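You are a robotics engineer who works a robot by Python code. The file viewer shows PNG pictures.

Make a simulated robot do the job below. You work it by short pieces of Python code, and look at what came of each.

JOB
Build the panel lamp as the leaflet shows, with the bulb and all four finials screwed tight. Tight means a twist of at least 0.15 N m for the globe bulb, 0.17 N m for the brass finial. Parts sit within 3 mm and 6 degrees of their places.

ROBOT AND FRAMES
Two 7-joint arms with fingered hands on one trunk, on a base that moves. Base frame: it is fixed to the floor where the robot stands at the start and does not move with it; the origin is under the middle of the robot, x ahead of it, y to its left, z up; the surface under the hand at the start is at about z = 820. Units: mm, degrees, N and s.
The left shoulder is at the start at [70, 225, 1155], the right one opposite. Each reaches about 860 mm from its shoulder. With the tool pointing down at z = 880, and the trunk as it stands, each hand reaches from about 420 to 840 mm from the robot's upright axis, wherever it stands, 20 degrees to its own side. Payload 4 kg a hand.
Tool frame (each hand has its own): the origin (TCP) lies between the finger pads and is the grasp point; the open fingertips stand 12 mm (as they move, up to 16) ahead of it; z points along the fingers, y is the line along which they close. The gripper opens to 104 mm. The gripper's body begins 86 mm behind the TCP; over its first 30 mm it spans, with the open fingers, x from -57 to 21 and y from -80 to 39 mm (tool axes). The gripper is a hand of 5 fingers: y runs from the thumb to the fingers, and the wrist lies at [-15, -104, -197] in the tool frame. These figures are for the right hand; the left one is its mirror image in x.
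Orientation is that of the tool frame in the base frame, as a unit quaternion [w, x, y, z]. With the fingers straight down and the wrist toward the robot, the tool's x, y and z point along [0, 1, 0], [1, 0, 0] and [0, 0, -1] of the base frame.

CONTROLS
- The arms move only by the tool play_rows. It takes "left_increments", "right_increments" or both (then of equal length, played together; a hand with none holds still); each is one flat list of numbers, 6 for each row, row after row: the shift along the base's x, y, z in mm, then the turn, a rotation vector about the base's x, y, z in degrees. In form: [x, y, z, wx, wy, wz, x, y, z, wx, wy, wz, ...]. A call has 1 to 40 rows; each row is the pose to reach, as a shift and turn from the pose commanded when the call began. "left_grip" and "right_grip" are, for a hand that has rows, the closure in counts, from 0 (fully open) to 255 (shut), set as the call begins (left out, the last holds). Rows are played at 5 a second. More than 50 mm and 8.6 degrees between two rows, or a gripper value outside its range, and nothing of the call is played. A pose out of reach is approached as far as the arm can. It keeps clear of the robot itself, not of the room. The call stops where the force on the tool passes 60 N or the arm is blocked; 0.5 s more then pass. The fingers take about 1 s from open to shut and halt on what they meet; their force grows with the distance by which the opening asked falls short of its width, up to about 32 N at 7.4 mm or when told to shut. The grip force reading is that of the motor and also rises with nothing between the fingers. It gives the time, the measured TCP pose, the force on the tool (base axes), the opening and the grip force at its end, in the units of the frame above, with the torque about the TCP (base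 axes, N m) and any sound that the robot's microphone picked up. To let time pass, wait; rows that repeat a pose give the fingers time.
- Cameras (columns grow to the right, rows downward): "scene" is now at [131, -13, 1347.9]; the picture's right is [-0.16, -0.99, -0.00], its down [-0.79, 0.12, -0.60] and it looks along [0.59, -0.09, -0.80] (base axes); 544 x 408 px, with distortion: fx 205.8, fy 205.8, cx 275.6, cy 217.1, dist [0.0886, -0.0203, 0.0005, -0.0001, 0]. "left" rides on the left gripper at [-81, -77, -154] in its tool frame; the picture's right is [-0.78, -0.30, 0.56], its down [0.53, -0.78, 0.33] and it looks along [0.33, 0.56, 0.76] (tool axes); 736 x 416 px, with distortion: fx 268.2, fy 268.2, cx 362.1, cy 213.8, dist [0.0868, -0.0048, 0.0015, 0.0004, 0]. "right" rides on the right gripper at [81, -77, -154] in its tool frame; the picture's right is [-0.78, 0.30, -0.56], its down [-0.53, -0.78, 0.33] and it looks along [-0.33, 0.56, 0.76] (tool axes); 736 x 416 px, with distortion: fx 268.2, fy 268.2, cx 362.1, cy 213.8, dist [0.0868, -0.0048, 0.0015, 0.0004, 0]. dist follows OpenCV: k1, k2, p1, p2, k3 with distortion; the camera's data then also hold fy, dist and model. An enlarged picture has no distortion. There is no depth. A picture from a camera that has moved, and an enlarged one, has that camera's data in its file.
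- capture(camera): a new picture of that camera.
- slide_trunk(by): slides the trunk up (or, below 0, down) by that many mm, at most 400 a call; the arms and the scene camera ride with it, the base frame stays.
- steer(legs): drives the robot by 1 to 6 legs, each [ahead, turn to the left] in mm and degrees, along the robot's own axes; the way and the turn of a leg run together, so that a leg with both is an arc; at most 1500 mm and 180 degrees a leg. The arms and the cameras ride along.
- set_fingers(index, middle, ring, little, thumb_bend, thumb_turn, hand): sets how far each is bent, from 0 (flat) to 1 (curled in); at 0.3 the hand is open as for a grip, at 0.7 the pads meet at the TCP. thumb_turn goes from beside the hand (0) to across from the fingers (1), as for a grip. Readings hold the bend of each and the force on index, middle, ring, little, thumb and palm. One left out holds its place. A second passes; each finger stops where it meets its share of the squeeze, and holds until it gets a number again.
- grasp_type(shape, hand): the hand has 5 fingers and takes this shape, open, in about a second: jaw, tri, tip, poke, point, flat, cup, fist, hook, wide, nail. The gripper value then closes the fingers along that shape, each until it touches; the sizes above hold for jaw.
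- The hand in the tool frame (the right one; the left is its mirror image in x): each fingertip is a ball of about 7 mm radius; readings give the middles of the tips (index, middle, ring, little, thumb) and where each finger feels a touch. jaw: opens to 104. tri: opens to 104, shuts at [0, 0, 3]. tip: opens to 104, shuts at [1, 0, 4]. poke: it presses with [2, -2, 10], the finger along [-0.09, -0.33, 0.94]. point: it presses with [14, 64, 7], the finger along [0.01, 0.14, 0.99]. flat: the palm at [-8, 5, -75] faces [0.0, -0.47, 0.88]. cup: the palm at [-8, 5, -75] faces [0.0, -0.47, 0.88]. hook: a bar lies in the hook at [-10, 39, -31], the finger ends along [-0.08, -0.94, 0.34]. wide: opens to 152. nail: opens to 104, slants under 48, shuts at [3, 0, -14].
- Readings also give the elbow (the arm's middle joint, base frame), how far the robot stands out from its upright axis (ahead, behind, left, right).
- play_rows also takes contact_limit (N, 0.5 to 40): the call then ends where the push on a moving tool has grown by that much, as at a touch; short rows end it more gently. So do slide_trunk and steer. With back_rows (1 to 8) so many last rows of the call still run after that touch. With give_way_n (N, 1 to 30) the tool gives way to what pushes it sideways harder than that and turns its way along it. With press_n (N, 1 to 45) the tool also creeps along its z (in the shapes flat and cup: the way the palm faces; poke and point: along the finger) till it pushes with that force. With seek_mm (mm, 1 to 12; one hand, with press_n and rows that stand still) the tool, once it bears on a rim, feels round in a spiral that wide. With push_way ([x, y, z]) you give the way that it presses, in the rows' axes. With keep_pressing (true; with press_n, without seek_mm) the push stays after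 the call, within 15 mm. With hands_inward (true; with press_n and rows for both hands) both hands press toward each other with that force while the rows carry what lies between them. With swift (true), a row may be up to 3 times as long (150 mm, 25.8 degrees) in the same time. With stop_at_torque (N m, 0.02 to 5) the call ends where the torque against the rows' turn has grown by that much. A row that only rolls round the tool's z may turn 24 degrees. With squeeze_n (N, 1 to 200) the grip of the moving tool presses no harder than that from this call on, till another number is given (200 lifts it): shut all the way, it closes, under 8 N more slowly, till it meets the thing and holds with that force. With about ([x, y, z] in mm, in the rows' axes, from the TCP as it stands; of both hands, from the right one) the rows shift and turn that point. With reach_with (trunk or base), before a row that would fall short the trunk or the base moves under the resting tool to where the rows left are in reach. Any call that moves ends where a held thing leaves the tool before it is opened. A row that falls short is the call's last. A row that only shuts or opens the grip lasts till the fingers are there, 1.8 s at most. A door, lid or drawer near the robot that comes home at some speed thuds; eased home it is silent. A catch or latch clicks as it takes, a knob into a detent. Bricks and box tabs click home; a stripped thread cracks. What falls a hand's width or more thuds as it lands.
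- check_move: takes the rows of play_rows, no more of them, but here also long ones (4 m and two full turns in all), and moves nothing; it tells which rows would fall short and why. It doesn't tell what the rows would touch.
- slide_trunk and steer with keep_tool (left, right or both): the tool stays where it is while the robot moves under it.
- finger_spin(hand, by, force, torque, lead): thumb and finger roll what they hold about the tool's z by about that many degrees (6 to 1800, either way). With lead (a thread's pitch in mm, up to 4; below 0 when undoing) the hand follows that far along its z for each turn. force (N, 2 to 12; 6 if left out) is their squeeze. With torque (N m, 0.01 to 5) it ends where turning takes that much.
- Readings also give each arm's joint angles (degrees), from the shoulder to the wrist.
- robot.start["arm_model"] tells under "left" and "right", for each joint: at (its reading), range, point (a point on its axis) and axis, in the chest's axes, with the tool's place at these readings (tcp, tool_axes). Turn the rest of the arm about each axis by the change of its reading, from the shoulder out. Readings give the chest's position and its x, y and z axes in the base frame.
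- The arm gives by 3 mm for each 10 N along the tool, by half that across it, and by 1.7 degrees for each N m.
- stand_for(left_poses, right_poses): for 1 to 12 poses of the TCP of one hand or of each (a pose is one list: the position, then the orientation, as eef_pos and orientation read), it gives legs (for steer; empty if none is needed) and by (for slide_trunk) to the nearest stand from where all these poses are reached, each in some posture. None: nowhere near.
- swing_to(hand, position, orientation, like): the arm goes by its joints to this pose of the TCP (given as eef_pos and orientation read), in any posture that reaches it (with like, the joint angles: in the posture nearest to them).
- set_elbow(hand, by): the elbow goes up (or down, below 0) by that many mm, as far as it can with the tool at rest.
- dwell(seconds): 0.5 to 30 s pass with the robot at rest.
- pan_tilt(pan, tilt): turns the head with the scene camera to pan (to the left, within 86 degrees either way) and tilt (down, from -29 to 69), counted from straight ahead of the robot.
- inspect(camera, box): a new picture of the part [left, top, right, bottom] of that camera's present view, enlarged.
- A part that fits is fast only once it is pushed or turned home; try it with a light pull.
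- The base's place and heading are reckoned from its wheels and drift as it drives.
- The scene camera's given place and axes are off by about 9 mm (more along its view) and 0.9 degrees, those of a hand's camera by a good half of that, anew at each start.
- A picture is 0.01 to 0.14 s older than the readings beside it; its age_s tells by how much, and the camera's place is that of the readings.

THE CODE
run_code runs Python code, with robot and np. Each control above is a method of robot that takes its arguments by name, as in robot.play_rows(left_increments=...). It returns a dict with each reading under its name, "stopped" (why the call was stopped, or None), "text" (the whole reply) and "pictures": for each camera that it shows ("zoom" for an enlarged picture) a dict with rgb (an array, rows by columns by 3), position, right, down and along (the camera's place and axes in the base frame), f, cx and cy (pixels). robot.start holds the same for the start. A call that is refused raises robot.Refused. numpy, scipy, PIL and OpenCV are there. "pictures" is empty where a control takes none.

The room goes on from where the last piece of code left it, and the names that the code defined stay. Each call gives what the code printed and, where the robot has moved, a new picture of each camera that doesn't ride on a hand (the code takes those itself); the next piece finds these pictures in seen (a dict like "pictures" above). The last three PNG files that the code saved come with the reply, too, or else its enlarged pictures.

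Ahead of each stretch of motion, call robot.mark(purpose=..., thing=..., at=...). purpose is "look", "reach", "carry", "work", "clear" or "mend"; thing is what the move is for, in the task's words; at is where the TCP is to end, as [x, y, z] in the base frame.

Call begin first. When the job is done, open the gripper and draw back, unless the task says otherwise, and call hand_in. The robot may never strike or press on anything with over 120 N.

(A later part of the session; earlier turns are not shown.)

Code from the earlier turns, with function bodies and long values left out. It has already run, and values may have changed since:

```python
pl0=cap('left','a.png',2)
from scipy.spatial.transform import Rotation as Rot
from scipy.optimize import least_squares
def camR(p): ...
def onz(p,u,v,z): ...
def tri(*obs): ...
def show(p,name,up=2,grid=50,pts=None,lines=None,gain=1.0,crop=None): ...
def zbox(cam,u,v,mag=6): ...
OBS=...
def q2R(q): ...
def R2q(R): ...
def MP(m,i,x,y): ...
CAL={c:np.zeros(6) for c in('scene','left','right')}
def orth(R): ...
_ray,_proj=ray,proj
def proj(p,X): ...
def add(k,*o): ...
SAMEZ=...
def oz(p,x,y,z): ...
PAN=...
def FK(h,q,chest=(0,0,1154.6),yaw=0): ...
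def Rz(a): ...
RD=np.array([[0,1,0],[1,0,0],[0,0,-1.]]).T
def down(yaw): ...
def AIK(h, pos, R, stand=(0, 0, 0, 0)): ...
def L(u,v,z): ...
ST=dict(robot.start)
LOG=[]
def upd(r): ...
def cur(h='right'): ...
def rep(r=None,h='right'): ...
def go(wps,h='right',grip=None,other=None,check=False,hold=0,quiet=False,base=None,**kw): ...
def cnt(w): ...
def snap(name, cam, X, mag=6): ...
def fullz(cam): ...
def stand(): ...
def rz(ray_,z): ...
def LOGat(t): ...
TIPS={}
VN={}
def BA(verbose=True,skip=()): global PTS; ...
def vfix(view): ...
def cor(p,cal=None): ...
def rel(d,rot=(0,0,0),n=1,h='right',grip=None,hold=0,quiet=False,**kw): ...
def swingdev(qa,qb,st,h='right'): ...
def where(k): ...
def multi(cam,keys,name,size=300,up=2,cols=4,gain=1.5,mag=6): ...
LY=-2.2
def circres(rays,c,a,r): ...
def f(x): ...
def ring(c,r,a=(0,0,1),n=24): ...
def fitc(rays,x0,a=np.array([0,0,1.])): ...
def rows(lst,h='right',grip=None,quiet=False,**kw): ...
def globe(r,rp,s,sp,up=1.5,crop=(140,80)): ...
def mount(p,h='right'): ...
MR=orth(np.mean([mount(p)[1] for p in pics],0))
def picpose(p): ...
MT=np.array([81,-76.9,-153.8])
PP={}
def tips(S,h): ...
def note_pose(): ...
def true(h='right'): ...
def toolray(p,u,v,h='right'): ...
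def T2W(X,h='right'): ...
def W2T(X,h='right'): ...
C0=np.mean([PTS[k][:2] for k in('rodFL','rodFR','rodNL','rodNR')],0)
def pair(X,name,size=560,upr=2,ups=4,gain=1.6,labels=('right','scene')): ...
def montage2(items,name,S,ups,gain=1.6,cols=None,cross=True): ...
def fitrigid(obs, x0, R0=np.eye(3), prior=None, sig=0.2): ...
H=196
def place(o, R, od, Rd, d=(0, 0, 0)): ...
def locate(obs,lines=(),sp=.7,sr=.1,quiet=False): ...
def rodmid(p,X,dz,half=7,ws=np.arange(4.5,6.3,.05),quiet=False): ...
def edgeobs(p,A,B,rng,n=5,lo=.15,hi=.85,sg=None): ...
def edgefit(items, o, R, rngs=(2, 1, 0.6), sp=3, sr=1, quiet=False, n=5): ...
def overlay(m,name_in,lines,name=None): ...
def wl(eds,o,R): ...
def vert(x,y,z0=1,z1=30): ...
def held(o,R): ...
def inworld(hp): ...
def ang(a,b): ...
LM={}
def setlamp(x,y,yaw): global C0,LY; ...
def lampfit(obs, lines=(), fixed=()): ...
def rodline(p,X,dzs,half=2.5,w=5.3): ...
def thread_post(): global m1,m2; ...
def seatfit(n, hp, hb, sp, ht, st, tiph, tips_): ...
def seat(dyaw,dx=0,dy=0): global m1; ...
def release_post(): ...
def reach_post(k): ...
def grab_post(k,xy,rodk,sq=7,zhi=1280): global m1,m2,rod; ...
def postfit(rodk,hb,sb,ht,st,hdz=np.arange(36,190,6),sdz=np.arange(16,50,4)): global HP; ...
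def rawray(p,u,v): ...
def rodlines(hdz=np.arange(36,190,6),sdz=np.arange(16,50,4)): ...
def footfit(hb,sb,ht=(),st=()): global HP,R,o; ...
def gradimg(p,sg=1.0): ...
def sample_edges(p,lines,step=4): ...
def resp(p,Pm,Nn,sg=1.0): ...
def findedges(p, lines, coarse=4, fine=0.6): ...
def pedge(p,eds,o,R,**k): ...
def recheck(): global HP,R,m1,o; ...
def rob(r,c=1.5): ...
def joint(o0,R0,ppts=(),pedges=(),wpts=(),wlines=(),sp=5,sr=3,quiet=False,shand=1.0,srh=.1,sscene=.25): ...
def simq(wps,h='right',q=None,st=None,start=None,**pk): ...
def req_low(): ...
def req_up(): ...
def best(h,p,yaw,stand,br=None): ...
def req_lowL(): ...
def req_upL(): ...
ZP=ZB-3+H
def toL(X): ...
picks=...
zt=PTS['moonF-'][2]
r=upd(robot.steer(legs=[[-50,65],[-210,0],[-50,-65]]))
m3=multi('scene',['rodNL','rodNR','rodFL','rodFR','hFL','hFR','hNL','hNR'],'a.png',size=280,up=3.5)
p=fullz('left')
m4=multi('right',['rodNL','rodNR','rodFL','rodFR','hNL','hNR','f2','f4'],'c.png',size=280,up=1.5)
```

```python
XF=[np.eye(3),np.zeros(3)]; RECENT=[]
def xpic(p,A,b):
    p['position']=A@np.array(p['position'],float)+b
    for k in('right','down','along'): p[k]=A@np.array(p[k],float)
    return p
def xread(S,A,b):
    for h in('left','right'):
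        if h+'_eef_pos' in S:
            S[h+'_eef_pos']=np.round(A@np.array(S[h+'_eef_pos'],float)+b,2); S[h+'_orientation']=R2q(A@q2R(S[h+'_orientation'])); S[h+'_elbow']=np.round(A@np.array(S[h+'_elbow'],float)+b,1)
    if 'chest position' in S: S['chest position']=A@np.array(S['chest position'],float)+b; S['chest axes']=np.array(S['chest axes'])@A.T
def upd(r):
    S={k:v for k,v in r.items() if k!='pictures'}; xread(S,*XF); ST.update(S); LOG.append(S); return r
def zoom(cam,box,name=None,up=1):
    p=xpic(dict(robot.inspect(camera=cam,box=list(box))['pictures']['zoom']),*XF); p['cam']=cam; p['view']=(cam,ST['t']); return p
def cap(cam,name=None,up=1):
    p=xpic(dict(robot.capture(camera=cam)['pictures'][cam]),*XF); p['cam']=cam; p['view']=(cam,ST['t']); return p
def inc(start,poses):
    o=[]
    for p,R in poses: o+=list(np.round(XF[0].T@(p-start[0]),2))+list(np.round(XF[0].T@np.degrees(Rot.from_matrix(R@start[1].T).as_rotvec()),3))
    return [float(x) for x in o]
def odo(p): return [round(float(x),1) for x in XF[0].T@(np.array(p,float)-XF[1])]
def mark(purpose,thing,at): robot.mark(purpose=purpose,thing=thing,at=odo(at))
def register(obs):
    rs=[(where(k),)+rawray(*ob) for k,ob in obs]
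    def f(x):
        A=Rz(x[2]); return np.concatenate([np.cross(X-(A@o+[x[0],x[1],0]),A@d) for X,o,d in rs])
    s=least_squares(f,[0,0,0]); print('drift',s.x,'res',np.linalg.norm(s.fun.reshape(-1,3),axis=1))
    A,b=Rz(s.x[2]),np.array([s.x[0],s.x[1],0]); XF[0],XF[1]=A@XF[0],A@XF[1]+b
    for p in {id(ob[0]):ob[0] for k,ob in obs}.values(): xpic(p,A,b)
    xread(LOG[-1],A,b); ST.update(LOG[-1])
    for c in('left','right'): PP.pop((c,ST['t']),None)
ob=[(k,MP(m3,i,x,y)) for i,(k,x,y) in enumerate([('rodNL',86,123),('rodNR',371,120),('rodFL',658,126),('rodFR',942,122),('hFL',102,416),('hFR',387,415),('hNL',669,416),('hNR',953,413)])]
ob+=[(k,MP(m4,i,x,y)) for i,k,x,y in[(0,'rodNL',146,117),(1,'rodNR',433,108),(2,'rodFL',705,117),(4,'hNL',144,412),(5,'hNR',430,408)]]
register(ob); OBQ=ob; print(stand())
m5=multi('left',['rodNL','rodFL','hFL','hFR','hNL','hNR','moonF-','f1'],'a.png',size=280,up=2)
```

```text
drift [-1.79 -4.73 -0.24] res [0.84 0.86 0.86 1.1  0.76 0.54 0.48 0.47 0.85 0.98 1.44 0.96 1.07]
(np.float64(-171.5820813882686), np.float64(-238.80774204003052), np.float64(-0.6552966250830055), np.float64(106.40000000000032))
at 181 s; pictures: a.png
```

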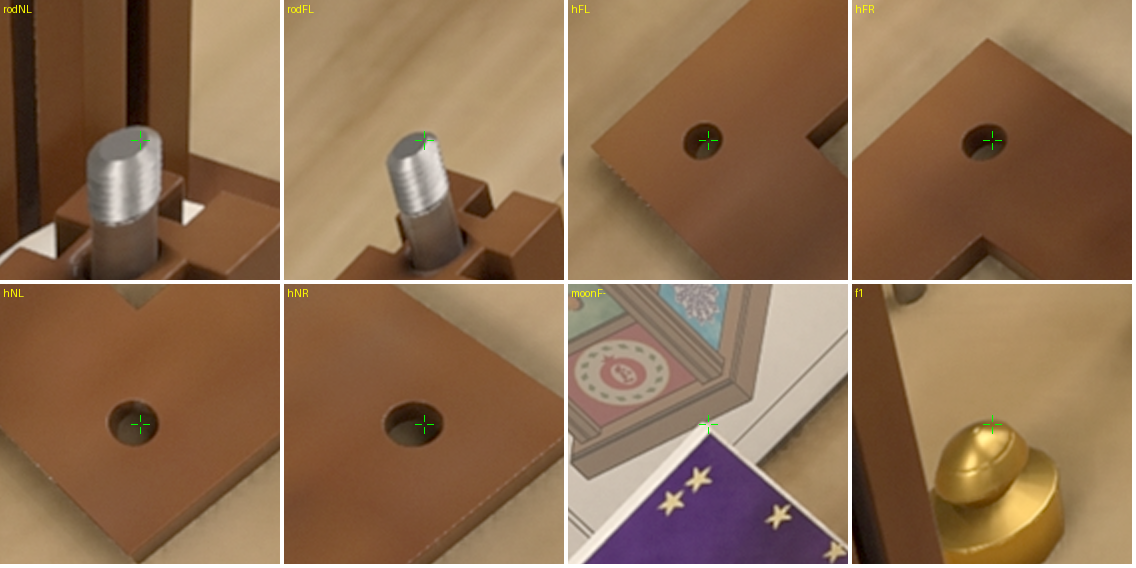

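```python
for k in list(OBS):
    if k in LM or k=='sock': OBS[k+'0']=OBS.pop(k)
SAMEZ[0]=[k+'0' for k in SAMEZ[0]]; SAMEZ[3]=[k+'0' for k in SAMEZ[3]]+['rodFR','rodNR','rodNL','rodFL']
for k,o_ in OBQ: add(k,o_)
for i,(k,x,y) in enumerate([('rodNL',123,146),('rodFL',411,147),('hFL',703,141),('hFR',984,142),('hNL',133,423),('hNR',414,424),('moonF-',709,427)]): add(k,MP(m5,i,x,y))
add('frFL',MP(m5,2,591,146)); add('frFR',MP(m5,3,988,39)); add('friFR',MP(m5,3,983,237))
DIST=[('rodNL','rodNR',130),('rodFR','rodNR',130),('rodFL','rodFR',130),('rodFL','rodNL',130),('rodFL','rodNR',183.85),('rodNL0','rodNR0',130),('rodFR0','rodNR0',130),('rodFL0','rodFR0',130),('rodFL0','rodNL0',130),('hFL','hFR',130),('hFL','hNL',130),('hNL','hNR',130),('hNR','hFR',130)]
MTS={'right':MT,'left':MT*[-1,1,1]}; MRS={'right':MR,'left':orth(np.diag([-1,1,1])@MR@np.diag([-1,1,1]))}
print(MRS['left'],mount(pl0,'left'))
def picpose(p):
    h=p['cam']; R=orth(camR(p)).T@MRS[h]; return np.array(p['position'])-R@MTS[h],R
PP[('left',0.0)]=picpose(pl0)
HAND='left'
def note_pose(h=None):
    h=h or HAND; v=(h,ST['t'])
    if v not in PP: PP[v]=picpose(cap(h))
    return PP[v]
def true(h=None):
    h=h or HAND; P,R=note_pose(h); v=(h,ST['t'])
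    if v in VN: A,b=vfix(v); return A@P+b,A@R
    p2,R2=cur(h); return .5*P+.5*p2,orth(R+orth(R2))
def T2W(X,h=None):
    p,R=true(h); return p+np.array(X,float)@R.T
def W2T(X,h=None):
    p,R=true(h); return (np.array(X,float)-p)@R
STANDS=[0,175]
def BA(verbose=True,skip=()):
    global SRES
    names=[k for k,o in OBS.items() if (len(o)>1 or k in TIPS) and k not in skip]
    cams=['scene','left','right']
    views=sorted({p['view'] for k in names for p,_,_ in OBS[k]}|{(h,t) for h,t,_ in TIPS.values()})
    def tipw(k): h,t,i=TIPS[k]; return tips(LOGat(t),h)[i]
    X0=[tipw(k) if k in TIPS else tri(*OBS[k])[0] for k in names]
    piv=np.array([LOGat(t)[c+'_eef_pos'] if c!='scene' else [131,-13,1350] for c,t in views],float)
    sidx=np.array([np.searchsorted(STANDS,t,side='right')-1 for c,t in views]); ns=len(STANDS)-1
    pre=[]
    for i,k in enumerate(names):
        for (p,u,v) in OBS[k]:
            o,d=_ray(p,u,v); R=orth(camR(p)); c=camR(p)@d
            pre.append((i,cams.index(p['cam']),o,R,c[:2]/c[2],max(1.0/p['f'],0.0006)*(2 if k in TIPS else 1),views.index(p['view'])))
    I,C,O,RR,XY,SG,V=[np.array([q[j] for q in pre]) for j in range(7)]
    nv=len(views); sv=np.array([[.3,.3,.3,.02,.02,.02] if c=='scene' else [.8,.8,.8,.08,.08,.08] for c,t in views])
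    ti=np.array([i for i,k in enumerate(names) if k in TIPS]); tw=np.array([tipw(names[i]) for i in ti]); tv=np.array([views.index(TIPS[names[i]][:2]) for i in ti])
    gz=[[names.index(k) for k in g if k in names] for g in SAMEZ]; n0=18+6*nv+3*ns
    def res(x,parts=False):
        cal=x[:18].reshape(3,6); vn=x[18:18+6*nv].reshape(nv,6); sx=np.r_[np.zeros((1,3)),x[18+6*nv:n0].reshape(ns,3)]; P=x[n0:].reshape(-1,3)
        dR=Rot.from_rotvec(np.radians(cal[:,3:])).as_matrix(); vR=Rot.from_rotvec(np.radians(vn[:,3:])).as_matrix(); sR=Rot.from_rotvec(np.radians(sx[:,2:]*[0,0,1])).as_matrix()
        def back(Q,v):
            Q=np.einsum('nji,nj->ni',sR[sidx[v]],Q-sx[sidx[v]]*[1,1,0]); return np.einsum('nji,nj->ni',vR[v],Q-piv[v]-vn[v,:3])+piv[v]
        c=np.einsum('nij,nj->ni',RR,back(P[I],V)-O)-cal[C,:3]; c=np.einsum('nij,nj->ni',dR[C],c)
        e=(c[:,:2]/c[:,2:]-XY)
        if parts: return e*c[:,2:]
        r=[rob((e/SG[:,None]).ravel(),2.5),(cal/np.array([[6,6,9,.6,.6,.6],[4,4,5,.4,.4,.4],[4,4,5,.4,.4,.4]])).ravel(),(vn/sv).ravel(),((back(P[ti],tv)-tw)/0.7).ravel()]
        for g in gz:
            if len(g)>1: r.append((P[g,2]-P[g,2].mean())/0.15)
        for a,b,d in DIST: r.append([(np.linalg.norm(P[names.index(a)]-P[names.index(b)])-d)/0.15])
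        return np.concatenate(r)
    x0=np.concatenate([CAL[c] for c in cams]+[np.zeros(6*nv+3*ns)]+X0)
    s=least_squares(res,x0,max_nfev=40)
    for i,c in enumerate(cams): CAL[c]=s.x[6*i:6*i+6]
    for i,v in enumerate(views): VN[v]=s.x[18+6*i:24+6*i]
    for i,k in enumerate(names): PTS[k]=s.x[n0+3*i:n0+3+3*i]
    SRES=s.x[18+6*nv:n0].reshape(ns,3); print('stand residual',SRES)
    # fold the stands' residuals into the stored pictures and readings
    for j in range(ns):
        A,b=Rz(SRES[j,2]),np.r_[SRES[j,:2],0]; t0=STANDS[j+1]; t1=STANDS[j+2] if j+2<len(STANDS) else 1e9
        for p in {id(ob[0]):ob[0] for o_ in OBS.values() for ob in o_ if t0<=ob[0]['view'][1]<t1}.values(): xpic(p,A,b)
        for S in LOG:
            if t0<=S.get('t',-1)<t1: xread(S,A,b)
        for v in PP:
            if t0<=v[1]<t1: PP[v]=(A@PP[v][0]+b,A@PP[v][1])
        if t1==1e9: XF[0],XF[1]=A@XF[0],A@XF[1]+b; ST.update(LOG[-1])
    cov=np.sqrt(np.diag(np.linalg.inv(s.jac.T@s.jac)))
    for i,c in enumerate(cams): print(c,CAL[c],'+-',cov[6*i:6*i+6])
    e=np.linalg.norm(res(s.x,True),axis=1); print('median',np.median(e))
    if verbose:
        for k in verbose: i=names.index(k); print(k,PTS[k],e[I==i])
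BA(['rodNL','rodNR','rodFL','rodFR','hFL','hNR','moonF-','NL--0','f2','p4']); print([(v,VN[v]) for v in VN if v[1]>175])
```

```text
[[-0.78 -0.3   0.56]
 [ 0.53 -0.78  0.33]
 [ 0.33  0.56  0.76]] (array([ -81.89,  -75.73, -153.7 ]), array([[-0.78, -0.3 ,  0.56],
       [ 0.54, -0.78,  0.33],
       [ 0.33,  0.56,  0.76]]))
Traceback (most recent call last):
  File "code101", line 79, in <module>
    BA(['rodNL','rodNR','rodFL','rodFR','hFL','hNR','moonF-','NL--0','f2','p4']); print([(v,VN[v]) for v in VN if v[1]>175])
    ~~^^^^^^^^^^^^^^^^^^^^^^^^^^^^^^^^^^^^^^^^^^^^^^^^^^^^^^^^^^^^^^^^^^^^^^^^^^
  File "code101", line 60, in BA
    s=least_squares(res,x0,max_nfev=40)
  File "code101", line 57, in res
    for a,b,d in DIST: r.append([(np.linalg.norm(P[names.index(a)]-P[names.index(b)])-d)/0.15])
                                                   ~~~~~~~~~~~^^^
ValueError: 'rodFR' is not in list
at 181 s; pictures: none, as the robot has not moved
```

```python
DIST=[d for d in DIST if 'rodFR' not in d[:2]]
BA(['rodNL','rodNR','rodFL','hFL','hNR','moonF-','NL--0','f2','p4']); print([(v,VN[v]) for v in VN if v[1]>175])
ZR=PTS['rodNL'][2]; ZB=PTS['NL--0'][2]; ZP=ZB-3+H
for k in LM: LM[k][2]=ZR if k.startswith('rod') else ZB
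c=(PTS['rodFL']+PTS['rodNR'])[:2]/2; yaw=ang(PTS['rodNR'],PTS['rodFL'])-45; setlamp(*c,yaw); print(C0,LY,ZR,ZB,ZP)
zt=PTS['moonF-'][2]; PANC={}
for k,(p,a,b) in PAN.items():
    A,B_=oz(p,*a,zt),oz(p,*b,zt); PANC[k]=(A+B_)/2; print(k,(A+B_)/2,np.linalg.norm(A-B_).round(1))
st=stand(); print(ST['left_joint angles'])
q,el,mg=AIK('left',PANC['rd2']+[0,-12,60],down(-2),st)
for a,b,c in list(zip(q,el,mg))[::2]:
    if c>20: print(np.round(a).astype(int),np.round(b).astype(int),int(c),np.round(swingdev(np.array(ST['left_joint angles']),a,st,'left')[:3]))
```

```text
stand residual [[-0.52  0.11  0.03]]
scene [-0.33  3.5   7.71 -0.13 -0.53  0.18] +- [0.87 0.79 0.78 0.06 0.07 0.07]
left [ 0.84 -1.26  4.96 -0.6   0.2  -0.22] +- [0.69 0.72 0.85 0.12 0.12 0.09]
right [ 6.73 -2.02  5.66  0.02  0.4  -0.39] +- [0.37 0.39 0.6  0.07 0.07 0.08]
median 0.2233335740166904
rodNL [ 335.95 -210.92 1060.73] [0.09 0.18 0.04]
rodNR [ 326.58 -340.59 1060.68] [0.22 0.04]
rodFL [ 465.59 -220.28 1060.61] [0.14 0.33 0.03]
hFL [427.03  -7.43 828.27] [0.09 0.11 0.18 0.22 0.05]
hNR [ 288.69 -128.62  828.27] [0.1  0.19 0.18 0.12 0.09 0.06]
moonF- [531.68  46.06 917.1 ] [1.09 0.46 0.31 0.56]
NL--0 [ 322.46 -220.64  852.6 ] [0.23 0.11 0.08]
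f2 [ 575.21 -399.71  855.17] [0.64 1.49 0.25]
p4 [ 633.04 -505.06 1025.68] [0.26 1.82 0.03 0.06]
[(('left', 180.7), array([-0.04,  0.15,  0.22, -0.  , -0.02, -0.01])), (('right', 180.7), array([ 0.66, -0.74,  0.52,  0.04, -0.05, -0.02])), (('scene', 180.7), array([-0.09,  0.08, -0.13,  0.  ,  0.  , -0.  ]))]
[ 396.09 -280.43] -4.1259646624860125 1060.7313636902263 852.5956735344143 1045.5956735344143
bfF [539.51 254.8  917.1 ] 116.8
moF [533.99 104.76 917.1 ] 116.6
bl2 [464.03 257.68 917.1 ] 116.9
rd2 [458.77 107.31 917.1 ] 117.2
bl1 [388.86 260.46 917.1 ] 116.9
rd1 [383.75 110.61 917.1 ] 116.8
bfN [313.78 263.32 917.1 ] 117.1
moN [308.37 113.28 917.1 ] 117.2
[88.4, 86.7, -51.6, 126.7, -84.1, 86.0, -153.0]
[ 34  15   8  90  16 -89  -8] [  95   72 1009] 25 [490. 977. 168.]
[ 34  23  -1  90  24 -86   0] [  86  114 1019] 28 [463. 977. 167.]
[ 34  32 -10  90  32 -82   8] [  78  154 1039] 32 [437. 977. 162.]
[ 37  40 -20  90  39 -77  15] [  74  188 1066] 37 [411. 977. 157.]
[ 42  47 -33  90  45 -71  22] [  72  217 1099] 43 [386. 977. 151.]
[ 50  53 -48  90  51 -65  28] [  73  239 1138] 50 [361. 977. 145.]
[ 63  58 -67  90  56 -58  34] [  77  253 1180] 53 [337. 977. 139.]
[ 78  60 -89  90  61 -50  39] [  84  258 1224] 53 [316. 977. 134.]
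[  94   58 -111   90   66  -43   45] [  93  254 1267] 36 [299. 977. 128.]
[ 37   3  20  90   4 -92 -21] [ 114    9 1010] 23 [532. 977. 164.]
[ 35  11  12  90  12 -90 -13] [ 101   51 1007] 24 [504. 977. 168.]
[  56   56  -57   90 -126   61 -149] [  75  247 1159] 22 [ 54. 977.   4.]
[  70   59  -77   90 -121   54 -143] [  80  256 1202] 28 [ 45. 977.   6.]
[  86   59 -100   90 -117   46 -138] [  88  257 1245] 34 [ 40. 977.   8.]
[ 101   56 -121   90 -112   39 -132] [  99  248 1288] 26 [ 47. 977.  10.]
at 181 s; pictures: none, as the robot has not moved
```

```python
def chk(wps,h='left'):
    r=robot.check_move(**{h+'_increments':inc(cur(h),[(np.array(p,float),R) for p,R in wps])}); print(r['text'].split('\n')[0]); return r
def route(pan,u,v,dy,zlo=932):
    c=PANC[pan]+[0,-12,0]; y=LY+dy; t=L(u,v,0)-down(y)@[12,0,0]
    return [([c[0],c[1],980],down(-2)),([c[0],c[1],905],down(-2)),([c[0],c[1],1150],down(-2)),([t[0],t[1],1160],down(y)),([t[0],t[1],zlo],down(y)),([t[0],t[1],1120],down(y))]
RT={'far':route('rd2',65,0,0),'near':route('rd1',-65,0,0),'right':route('bl2',0,-65,-90),'left':route('bl1',0,65,-90),'upN':route('bfN',-65,0,0,1035),'upF':route('bfF',65,0,0,1035),'upR':route('moF',0,-65,-90,1035),'upL':route('moN',0,65,-90,1035)}
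for k,w in RT.items():
    print(k); chk(w)
    for nm,q0,s0 in(('now',None,None),('flip',[45,48,-35,90,46,-70,23],(PANC['rd2']+[0,-12,60],down(-2)))):
        Q=simq([(np.array(p,float),R) for p,R in w],'left',q=q0,start=s0,v=60,w=12); print('   ',nm,Q.min(0).round().astype(int),Q.max(0).round().astype(int))
```

```text
far
every row is in reach
    now [  62    7  -85   74 -140   51 -153] [  91   87  -53  126  -86   88 -111]
    flip [  39    1  -63   74   23 -101   22] [ 77  49 -33  95  52 -64  55]
near
every row is in reach
    now [  59   13  -91  104 -144   50 -153] [ 91  87 -53 127 -86 101 -92]
    flip [  27    6  -73   94   23 -115   25] [ 74  60 -28 117  59 -63  72]
right
left hand would fall short: row 1, 2, 3, 4, 5, 6 (row 1: joint 7 at its end (1 is at the shoulder); short by 4.0 mm and 0.0 degrees; another posture of the arm reaches the last pose; with reach_with the robot looks for a place from which the rows are in reach)
    now [  62    3  -73   60 -103   41 -172] [  87   88  -53  126  -85   84 -154]
    flip [ 41   1 -56  65  48 -92 -45] [ 77  57 -30  92  81 -56  21]
left
left hand would fall short: row 4, 5, 6 (row 4: joint 7 at its end (1 is at the shoulder); short by 437.0 mm and 87.0 degrees; another posture of the arm reaches the last pose; with reach_with the robot looks for a place from which the rows are in reach)
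    now [  61   18  -77   69 -104   38 -172] [  87   91  -51  126  -84   91 -154]
    flip [ 24  17 -49  76  48 -97 -52] [ 73  72 -23  97  87 -52  22]
upN
every row is in reach
    now [  60   13  -85  100 -133   30 -168] [ 90  97 -53 127 -85 102 -96]
    flip [-66  51 -35  92  47 -79  11] [ 42 147  78 125 100 -33 104]
upF
left hand would fall short: row 1, 2, 3, 4 (row 1: joint 7 at its end (1 is at the shoulder); short by 80.0 mm and 3.0 degrees; another posture of the arm reaches the last pose; with reach_with the robot looks for a place from which the rows are in reach)
    now [  69    8  -91   37 -124   45 -172] [  98   87  -53  125  -86   84 -109]
    flip [ 44   1 -60  39  30 -99 -17] [ 78  48 -34  87  59 -55  53]
upR
left hand would fall short: row 4, 5, 6 (row 4: joint 7 at its end (1 is at the shoulder); short by 309.0 mm and 62.0 degrees; another posture of the arm reaches the last pose; with reach_with the robot looks for a place from which the rows are in reach)
    now [  66    3  -71   64 -120   49 -172] [  87   86  -53  126  -86   85 -150]
    flip [ 46   0 -50  65  44 -92 -39] [ 76  46 -36  87  79 -60  21]
upL
left hand would fall short: row 4, 5, 6 (row 4: joint 7 at its end (1 is at the shoulder); short by 167.0 mm and 49.0 degrees; another posture of the arm reaches the last pose; with reach_with the robot looks for a place from which the rows are in reach)
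    now [  57   17  -80   74 -139   48 -172] [  87   90  -51  130  -84   91 -123]
    flip [ 13  17 -46  78  42 -97 -44] [ 73  75 -20 125  88 -58  43]
at 181 s; pictures: scene
```

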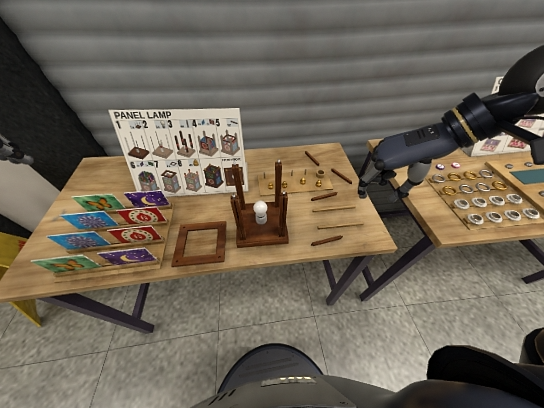

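```python
def swing(p,R,like,h=None):
    h=h or HAND; r=upd(robot.swing_to(hand=h,position=odo(p),orientation=[float(x) for x in R2q(XF[0].T@R)],like=[float(x) for x in like])); rep(r,h); return r
st=stand(); ch=(st[0],st[1],1154.6+st[3]); qa=np.array(ST['left_joint angles'])
tgt=np.array([430,95,1130.])
q,el,mg=AIK('left',tgt,down(-2),st); k=(q[:,5]<0)&(mg>20)&(q[:,1]<80); qb=q[k][np.argmin(np.abs(q[k][:,2]+45))]; print(qb)
# two-part swing through a straight wrist
bestm=None; rs=np.random.RandomState(0)
def jp(qa,qb): return np.array([FK('left',qa+(qb-qa)*t,ch,st[2])[0] for t in np.linspace(0,1,9)])
for i in range(400):
    qm=(qa+qb)/2+rs.randn(7)*[20,10,20,10,40,15,50]
    P1,P2=jp(qa,qm),jp(qm,qb); dv=max(np.linalg.norm(P-np.linspace(P[0],P[-1],9),axis=1).max() for P in(P1,P2)); ln=sum(np.linalg.norm(np.diff(P,axis=0),axis=1).sum() for P in(P1,P2))
    c=ln+3*max(dv-120,0)+5*max(1125-min(P1[:,2].min(),P2[:,2].min()),0)
    if bestm is None or c<bestm[0]: bestm=(c,qm,dv,ln,P1,P2)
print(bestm[1:4]); print(np.round(np.r_[bestm[4][::2],bestm[5][::2]]))
print('direct',swingdev(qa,qb,st,'left')[:3]); print(np.round(jp(qa,qb)))
```

```text
[ 67.81  58.44 -47.74  98.15  62.22 -82.03  29.39]
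(array([ 68.72,  81.33, -76.97, 131.9 , -30.15,  -5.86, -10.74]), np.float64(126.43201737160096), np.float64(673.2745414126002))
[[ 232.   88. 1232.]
 [ 237.  -31. 1230.]
 [ 256.  -95. 1263.]
 [ 308.  -94. 1274.]
 [ 360.  -51. 1218.]
 [ 360.  -51. 1218.]
 [ 441.   33. 1241.]
 [ 479.  104. 1216.]
 [ 473.  127. 1166.]
 [ 430.   95. 1130.]]
direct (np.float64(358.8119858731433), np.float64(1130.232949732571), np.float64(153.72549738356753))
[[ 232.   88. 1232.]
 [ 243.  -25. 1288.]
 [ 257.  -78. 1393.]
 [ 302.  -55. 1492.]
 [ 380.   20. 1529.]
 [ 460.  100. 1479.]
 [ 505.  143. 1362.]
 [ 494.  136. 1230.]
 [ 430.   95. 1130.]]
at 181 s; pictures: none, as the robot has not moved
```

```python
mark('reach','red panel',PANC['rd2']+[0,-12,-9])
qm=bestm[1]; pm,Rm,_=FK('left',qm,ch,st[2])
swing(pm,orth(Rm),qm)
qa=np.array(ST['left_joint angles']); print(np.round(jp(qa,qb)))
```

```text
t=184.2 stop=None pos=[ 360.72  -51.19 1217.  ] ypr=[-127.69  -17.17  -69.65] F=[-0.6, -1.3, 0.1] T=[0.0, 0.04, 0.01] open=103.5 gf=0.0 ff=[0.2, 0.0, 0.0, 0.1, 0.0, 0.0] q=[64, 81, -72, 132, -31, -6, -11] chest=1263.4000000000003
[[ 361.  -53. 1215.]
 [ 406.  -10. 1232.]
 [ 442.   34. 1237.]
 [ 467.   74. 1230.]
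 [ 480.  105. 1212.]
 [ 482.  124. 1188.]
 [ 473.  127. 1163.]
 [ 455.  117. 1142.]
 [ 430.   95. 1130.]]
at 184 s; pictures: scene
```

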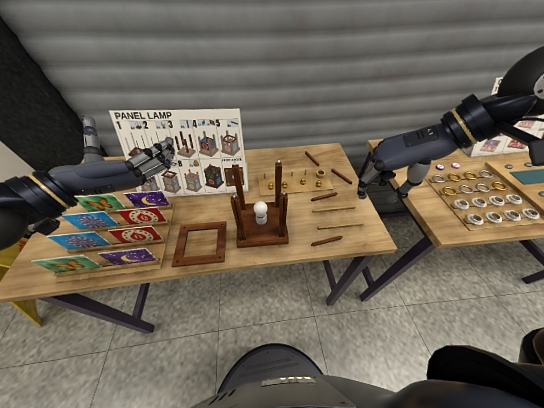

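```python
tgt=PANC['rd2']+[0,-12,95]
q,el,mg=AIK('left',tgt,down(-2),stand()); k=(q[:,5]<0)&(mg>20)&(q[:,1]<80); qb=q[k][np.argmin(np.abs(q[k][:,2]+50))]; print(qb,np.round(jp(qa,qb)).tolist())
swing(tgt,down(-2),qb)
r=upd(robot.grasp_type(shape='tri',hand='left')); print(ST['left_fingertips']); note_pose()
p=fullz('left'); show(p,'a.png',grid=0,up=1.6,gain=1.2)
p=snap('l1','left',PANC['moN']+[0,0,-40],2.5); show(p,'b.png',grid=0,up=1.3,gain=1.4)
```

```text
[ 54.46  53.83 -48.14  91.15  53.07 -68.37  27.85] [[361.0, -53.0, 1215.0], [407.0, -15.0, 1217.0], [446.0, 25.0, 1207.0], [474.0, 62.0, 1187.0], [492.0, 92.0, 1156.0], [498.0, 112.0, 1119.0], [494.0, 119.0, 1079.0], [481.0, 113.0, 1041.0], [460.0, 94.0, 1010.0]]
t=186.6 stop=None pos=[ 458.77   95.14 1011.5 ] ypr=[-1.84  0.01  0.32] F=[0.6, 0.1, 0.9] T=[0.02, 0.0, 0.01] open=103.5 gf=0.1 ff=[0.0, 0.0, 0.0, 0.1, 0.0, 0.0] q=[53, 53, -46, 91, 53, -69, 27] chest=1262.8000000000002
[[-8.1, 58.3, 3.7], [8.9, 59.0, 3.8], [25.0, -8.2, -49.3], [35.4, -9.1, -54.8], [-0.4, -59.3, 2.3]]
at 188 s; pictures: scene, a.png, b.png
```

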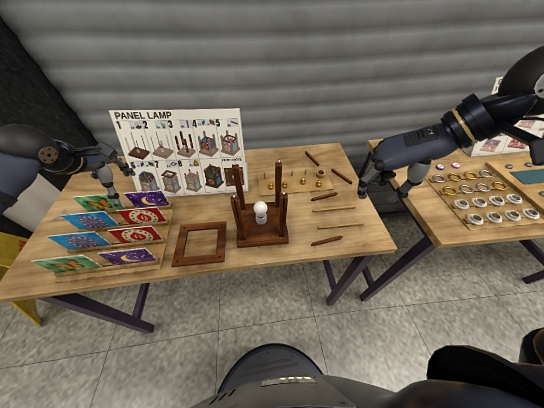

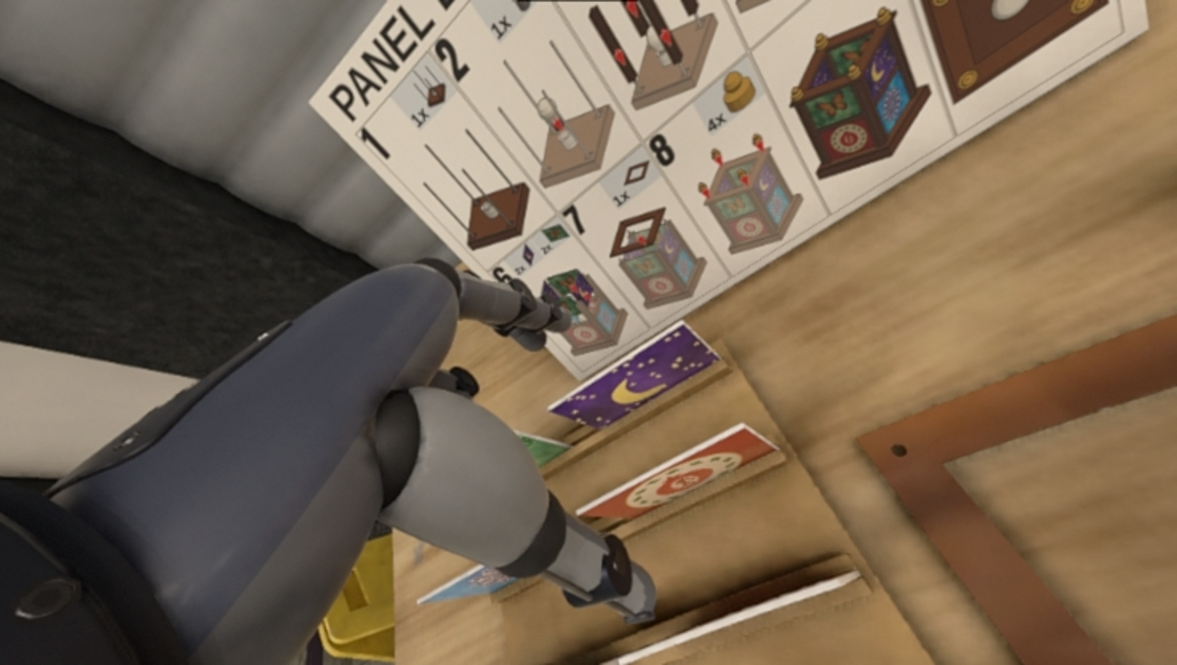

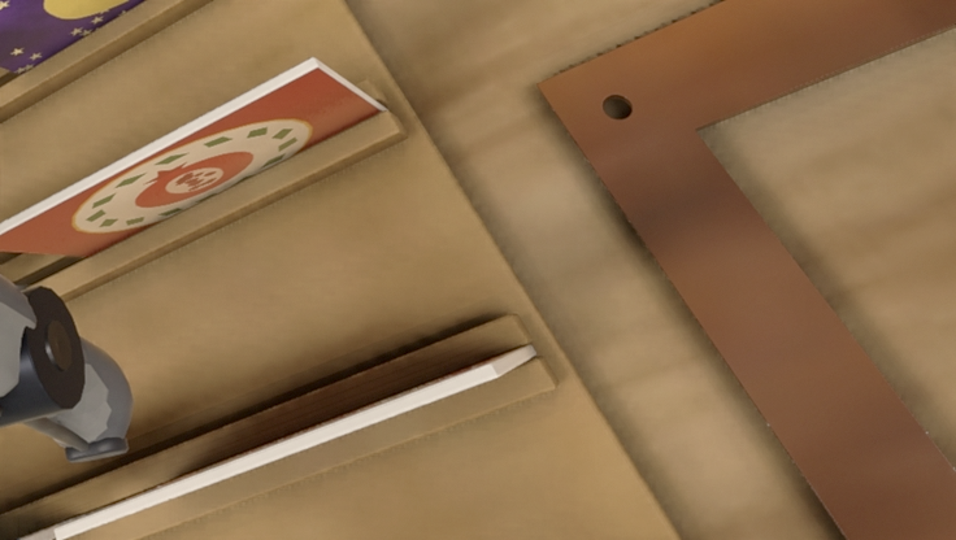

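```python
RY=-2.05
def rackpt(k,y,z=0,x=0): return PANC[k]+Rz(RY)@[x,y,z]
m1=multi('left',[rackpt('rd2',-58.5),rackpt('rd2',58.5),rackpt('rd1',-58.5),'moonF-','hFL','frFL',rackpt('rd2',-58.5,-78),rackpt('rd1',58.5)],'a.png',size=280,up=2,gain=1.1)
m2=multi('scene',[rackpt('rd2',-58.5),rackpt('rd2',58.5),rackpt('rd1',-58.5),rackpt('rd1',58.5)],'b.png',size=280,up=5,gain=1.1)
```

```text
at 188 s; pictures: a.png, b.png
```

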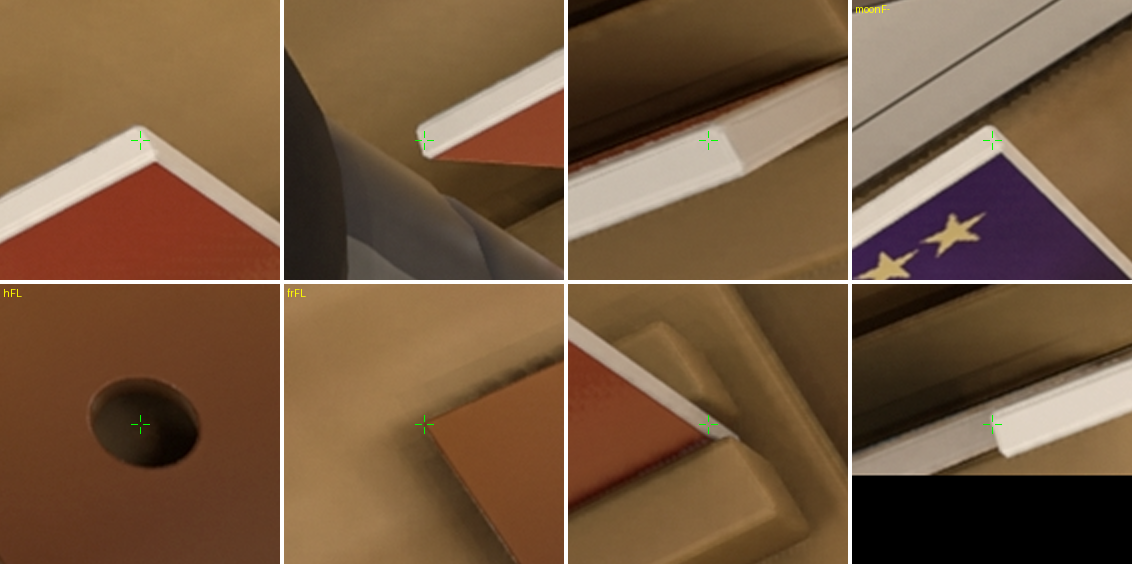

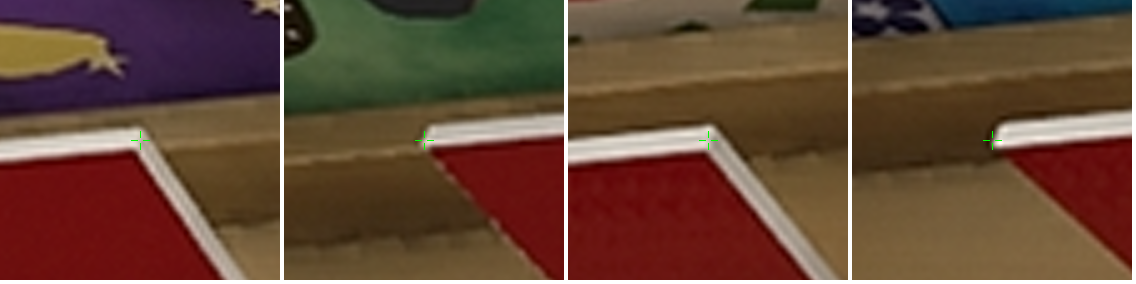

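```python
add('rd2-',MP(m1,0,147,140),MP(m2,0,141,136)); add('rd2+',MP(m1,1,422,141),MP(m2,1,428,135)); add('rd1-',MP(m1,2,733,149),MP(m2,2,711,137)); add('rd1+',MP(m1,7,999,437),MP(m2,3,996,135))
add('moonF-',MP(m1,3,996,137)); add('hFL',MP(m1,4,145,422)); add('frFL',MP(m1,5,430,423))
SAMEZ.append(['rd2-','rd2+','rd1-','rd1+','moonF-'])
BA(['rd2-','rd2+','rd1-','rd1+','moonF-','hFL','rodNL']); print(VN[('left',ST['t'])])
print(np.linalg.norm(PTS['rd2-']-PTS['rd2+']),np.linalg.norm(PTS['rd1-']-PTS['rd1+']))
zt=PTS['rd1-'][2]; print('thick',np.linalg.norm(onz(*MP(m1,2,721,123),zt)-onz(*MP(m1,2,745,176),zt)))
for k,(p,a,b) in PAN.items(): PANC[k]=(oz(p,*a,zt)+oz(p,*b,zt))/2
print(PANC['rd2'],(PTS['rd2-']+PTS['rd2+'])/2,PANC['rd1'],(PTS['rd1-']+PTS['rd1+'])/2,ang(PTS['rd2-'],PTS['rd2+'])-90)
for k in('rd1','rd2'): PANC[k]=(PTS[k+'-']+PTS[k+'+'])/2
```

```text
stand residual [[-0.07 -0.01  0.02]]
scene [-0.11  3.64  7.63 -0.14 -0.51  0.19] +- [0.82 0.76 0.7  0.06 0.06 0.06]
left [ 0.66 -1.17  5.28 -0.61  0.15 -0.23] +- [0.64 0.65 0.76 0.1  0.11 0.09]
right [ 6.72 -1.99  5.58  0.01  0.4  -0.38] +- [0.37 0.39 0.59 0.07 0.07 0.07]
median 0.22197633395197833
rd2- [456.22  48.61 917.71] [0.   0.06]
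rd2+ [460.67 165.55 917.71] [0.03 0.3 ]
rd1- [380.93  51.43 917.72] [0.01 0.25]
rd1+ [385.18 168.49 917.72] [0.02 0.23]
moonF- [531.15  45.8  917.69] [1.47 0.59 0.28 0.54 0.02]
hFL [426.93  -7.47 828.43] [0.11 0.16 0.14 0.18 0.12 0.05]
rodNL [ 335.91 -210.91 1060.8 ] [0.08 0.18 0.03]
[ 0.14  0.13 -0.33 -0.    0.01 -0.02]
117.02434981409388 117.13906974790626
thick 2.8055173501859567
[458.17 107.07 917.72] [458.45 107.08 917.71] [383.25 110.34 917.72] [383.06 109.96 917.72] -2.1823630633471964
at 188 s; pictures: none, as the robot has not moved
```

```python
_go,_rel,_rows,_rep=go,rel,rows,rep
def rep(r=None,h=None): _rep(r,h or HAND)
def go(wps,h=None,**k):
    h=h or HAND
    if 'base' not in k: k['base']=true(h)
    return _go(wps,h=h,**k)
def rows(lst,h=None,**k):
    lst=[list(XF[0].T@np.array(r_[:3],float))+list(XF[0].T@np.array((list(r_)+[0,0,0])[3:6],float)) for r_ in lst]
    return _rows(lst,h=h or HAND,**k)
def rel(d,rot=(0,0,0),n=1,hold=0,**k):
    return rows([[x*i/n for x in list(d)+list(rot)] for i in list(range(1,n+1))+[n]*hold],**k)
def touch(h=None): print([l for l in LOG[-1]['text'].split('\n') if l.startswith(((h or HAND)+'_touch',(h or HAND)+'_fingertips'))])
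tg=rackpt('rd2',-12,-8,0.5)
go([(tg+[0,0,40],down(RY)),(tg,down(RY))],grip=cnt(24),v=25); touch()
rel([0,0,0],grip=255,squeeze_n=7,hold=3); touch(); note_pose()
p=snap('l2','left',T2W([0,0,20]),2.2); show(p,'a.png',gain=1.3,up=1.6,grid=0)
```

```text
t=189.2 stop=None pos=[459.38  95.36 910.9 ] ypr=[-1.98 -0.41 -0.24] F=[0.1, 0.7, 0.0] T=[-0.02, 0.0, -0.01] open=24.0 gf=0.0 ff=[0.0, 0.1, 0.0, 0.0, 0.0, 0.0] q=[44, 50, -48, 85, 47, -56, 28] chest=1262.9000000000003
   > left joints allow a turn about the tool's z of: [90.0, -130.0]
['left_fingertips: [[-9.2, 17.0, 4.3], [9.0, 16.9, 2.8], [24.1, -7.0, -56.1], [36.2, -8.0, -62.5], [0.1, -18.6, 2.1]]']
t=191.3 stop=None pos=[459.38  95.36 910.9 ] ypr=[-1.98 -0.41 -0.24] F=[-0.2, -0.9, 0.0] T=[0.0, -0.02, -0.01] open=0.2 gf=6.9 ff=[3.2, 3.1, 0.0, 0.0, 6.2, 0.1] q=[44, 50, -48, 85, 47, -56, 28] chest=1262.8000000000002
   > left joints allow a turn about the tool's z of: [90.0, -130.0]
['left_fingertips: [[-9.3, 5.4, 3.9], [9.1, 5.0, 4.0], [24.5, -6.9, -63.4], [35.8, -7.5, -67.2], [-0.2, -8.3, 3.3]]', 'left_touch: [[-9.8, -0.1, 3.4], [8.7, -0.3, 4.2], -, -, [0.0, -2.5, 2.8]]']
at 191 s; pictures: scene, a.png
```

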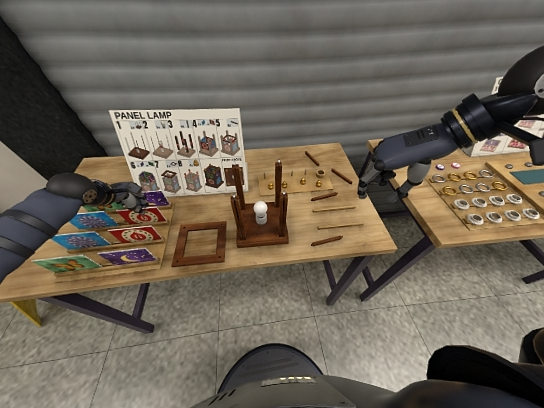

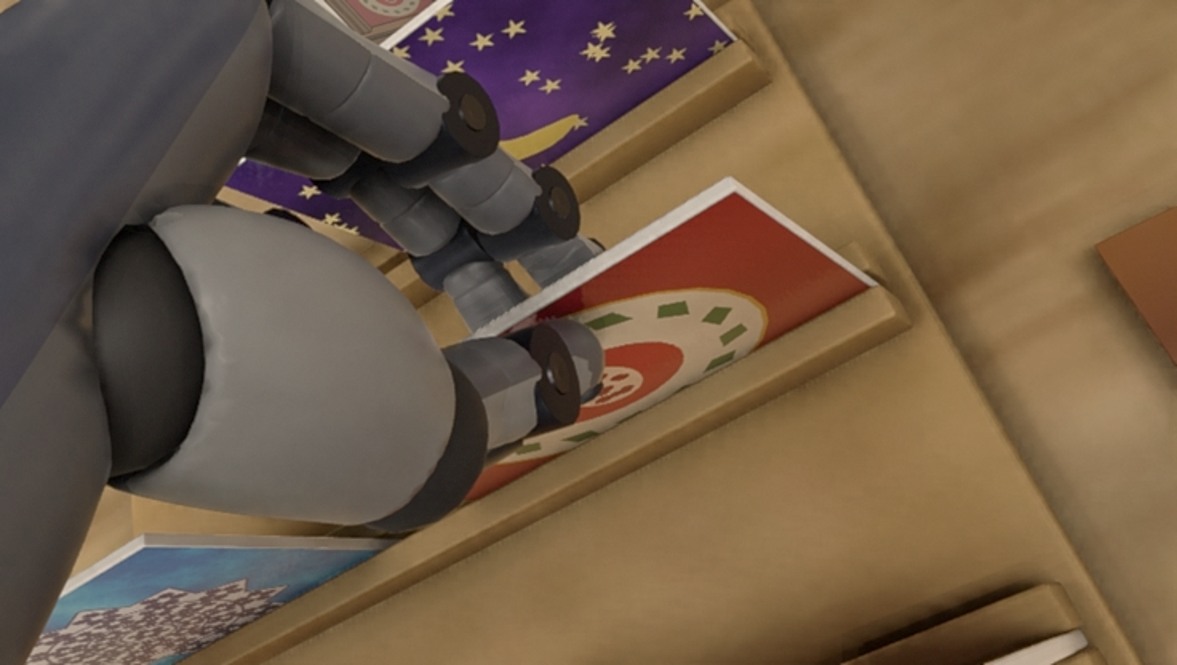

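```python
SIDES={'far':((65,0),0),'near':((-65,0),0),'right':((0,-65),-90),'left':((0,65),-90)}
PW,PH,PT=117.1,90.,3.0
def sidepose(side,z):
    # frame of a panel or rail in that side: origin mid of lower edge; x = normal (away from thumb), y along, z up
    (u,v),dy=SIDES[side]; return L(u,v,z),Rz(LY+dy)
def carry_panel(side,thing,zend=935):
    o,R=sidepose(side,0); dy=SIDES[side][1]; t=o+R@[1.3,-12,0]; P,Q=true()
    mark('carry',thing,[t[0],t[1],zend])
    mid=np.array([P[0]*.7+t[0]*.3,min(P[1]-60,20),1168])
    wp=[(P+[0,0,125 if P[1]>180 else 70],down(RY)),(mid,down(LY+dy*.3)),([t[0],t[1],1168],down(LY+dy)),([t[0],t[1],1152],down(LY+dy))]
    r=go(wp,check=True,blend=50)
    if 'every row is in reach' in r['text']: go(wp,blend=50,v=40); touch(); note_pose()
carry_panel('far','red panel')
p=fullz('left'); show(p,'a.png',grid=0,up=1.6,gain=1.3)
p=snap('s','scene',L(65,0,1070),4); show(p,'b.png',grid=0,up=1.8,gain=1.3)
p=snap('r','right',L(65,0,1070),3); show(p,'c.png',grid=0,up=1.3,gain=1.3)
```

```text
17 rows: every row is in reach
left fingertips at the last pose, as now bent (base frame): [[468.0, -299.0, 1148.0], [469.0, -281.0, 1148.0], [458.0, -265.0, 1215.0], [459.0, -254.0, 1220.0], [455.0, -290.0, 1149.0]]
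t=195.4 stop=None pos=[ 459.6  -296.24 1152.8 ] ypr=[-4.01  0.25  0.07] F=[-0.8, -0.3, 0.4] T=[0.0, 0.01, 0.02] open=0.2 gf=7.2 ff=[3.1, 2.9, 0.1, 0.0, 6.0, 0.1] q=[84, 3, -63, 74, 43, -94, 55] chest=1260.4000000000003
   > left joints allow a turn about the tool's z of: [100.0, -60.0]
['left_fingertips: [[-9.3, 5.4, 3.9], [9.1, 5.0, 4.0], [25.1, -3.7, -66.3], [36.9, -6.2, -71.0], [-0.2, -8.3, 3.3]]', 'left_touch: [[-8.9, 0.5, 3.9], [8.7, -0.2, 4.4], -, -, [0.3, -2.7, 3.0]]']
at 195 s; pictures: scene, a.png, b.png, c.png
```

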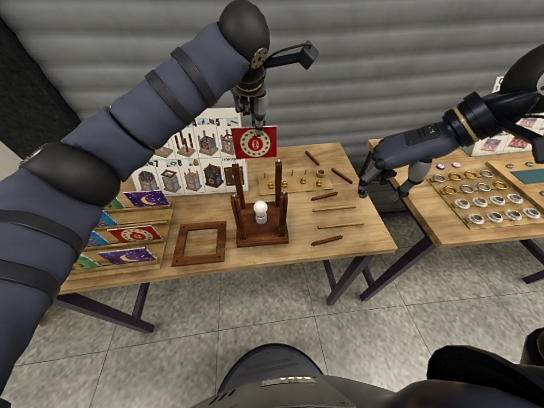

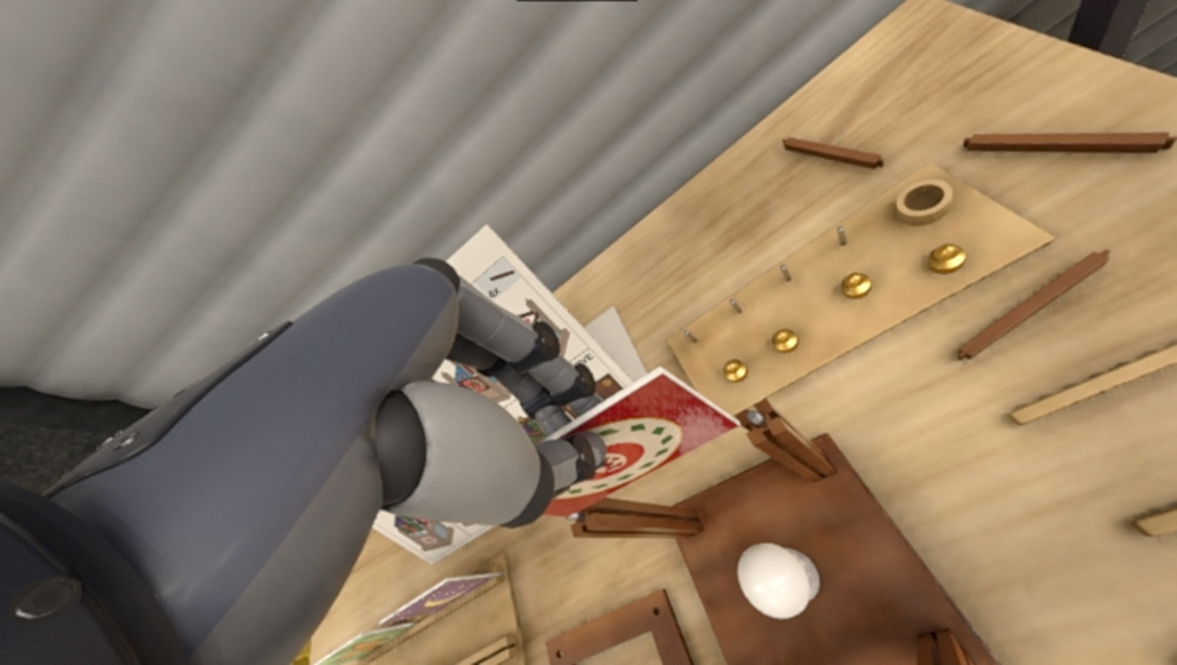

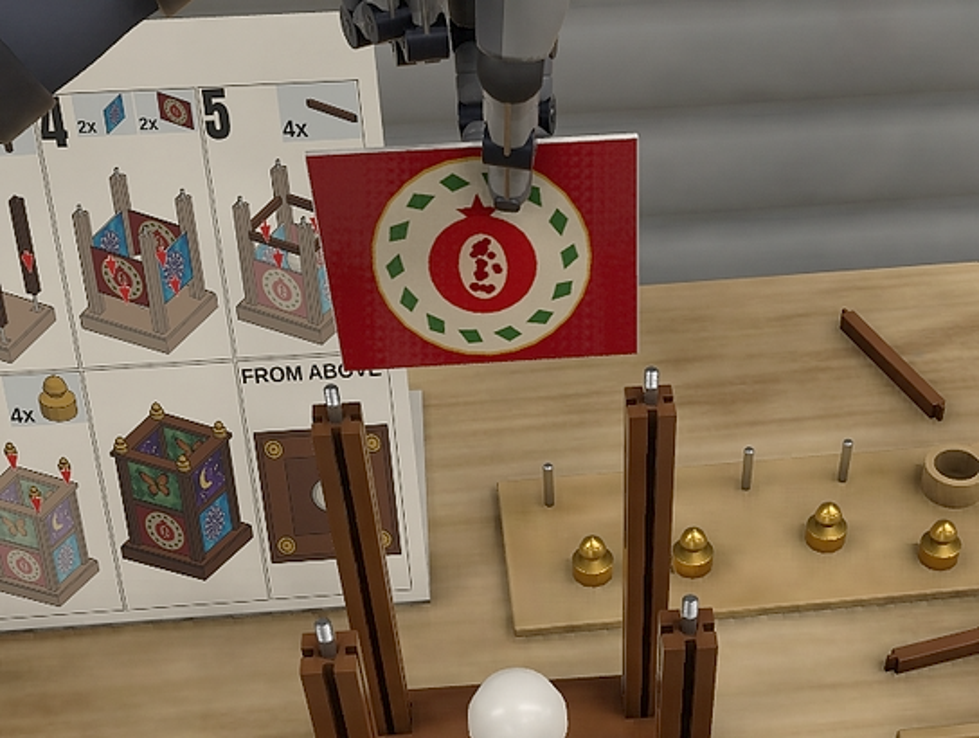

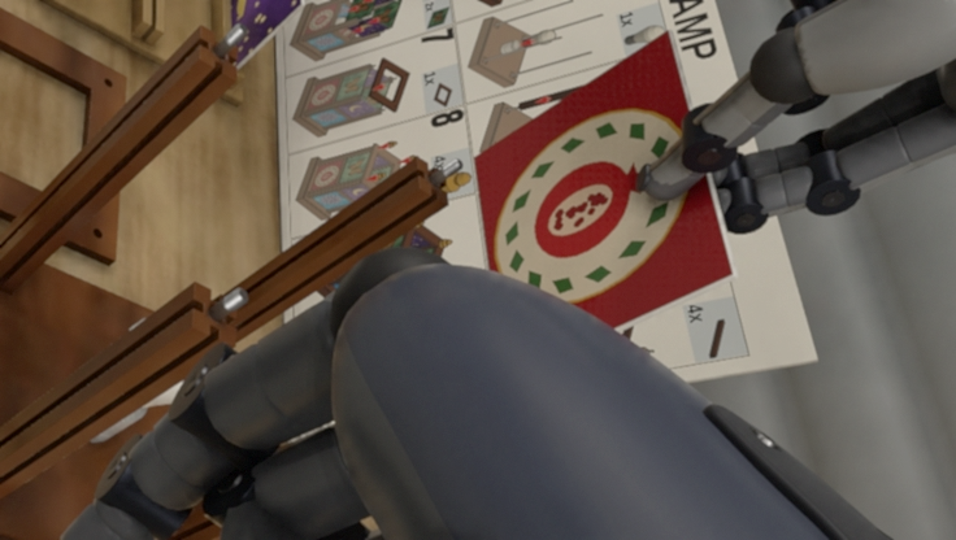

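```python
ZB=PTS['NL--0'][2]; ZR=PTS['rodNL'][2]; ZP=ZB-3+H
for k in LM: LM[k][2]=ZR if k.startswith('rod') else ZB
c=(PTS['rodFL']+PTS['rodNR'])[:2]/2; setlamp(*c,ang(PTS['rodNR'],PTS['rodFL'])-45); print(C0,LY,ZB,ZP,ZR)
HPN=(np.array([12,-1.3,83.]),RD.T)   # nominal hold
o,R=inworld(HPN)
def looks(specs,name,size=370,cols=3,gain=1.4):
    items=[];ups=[];fs={}
    for cam,X,up in specs:
        if cam not in fs: fs[cam]=cap(cam)
        u,v=proj(fs[cam],X); p=zbox(cam,u,v,6); u,v=proj(p,X); items.append((p,u,v,cam)); ups.append(up)
    return montage2(items,name,size,ups,gain,cols)
pc=lambda y,z:o+R@[-1.5,y,z]
m1=looks([('left',L(65,-60,ZP+10),1.5),('left',L(65,60,ZP+10),2),('left',pc(-58.5,90),1.5),('scene',L(65,60,ZP+12),3),('scene',L(65,-60,ZP+12),3),('right',L(65,60,ZP+12),2),('scene',pc(58.5,90),3),('scene',pc(-58.5,90),3),('right',pc(-58.5,90),2)],'a.png')
```

```text
[ 396.06 -280.41] -4.113444706168721 852.7606558162693 1045.7606558162693 1060.8008844680191
at 195 s; pictures: a.png
```

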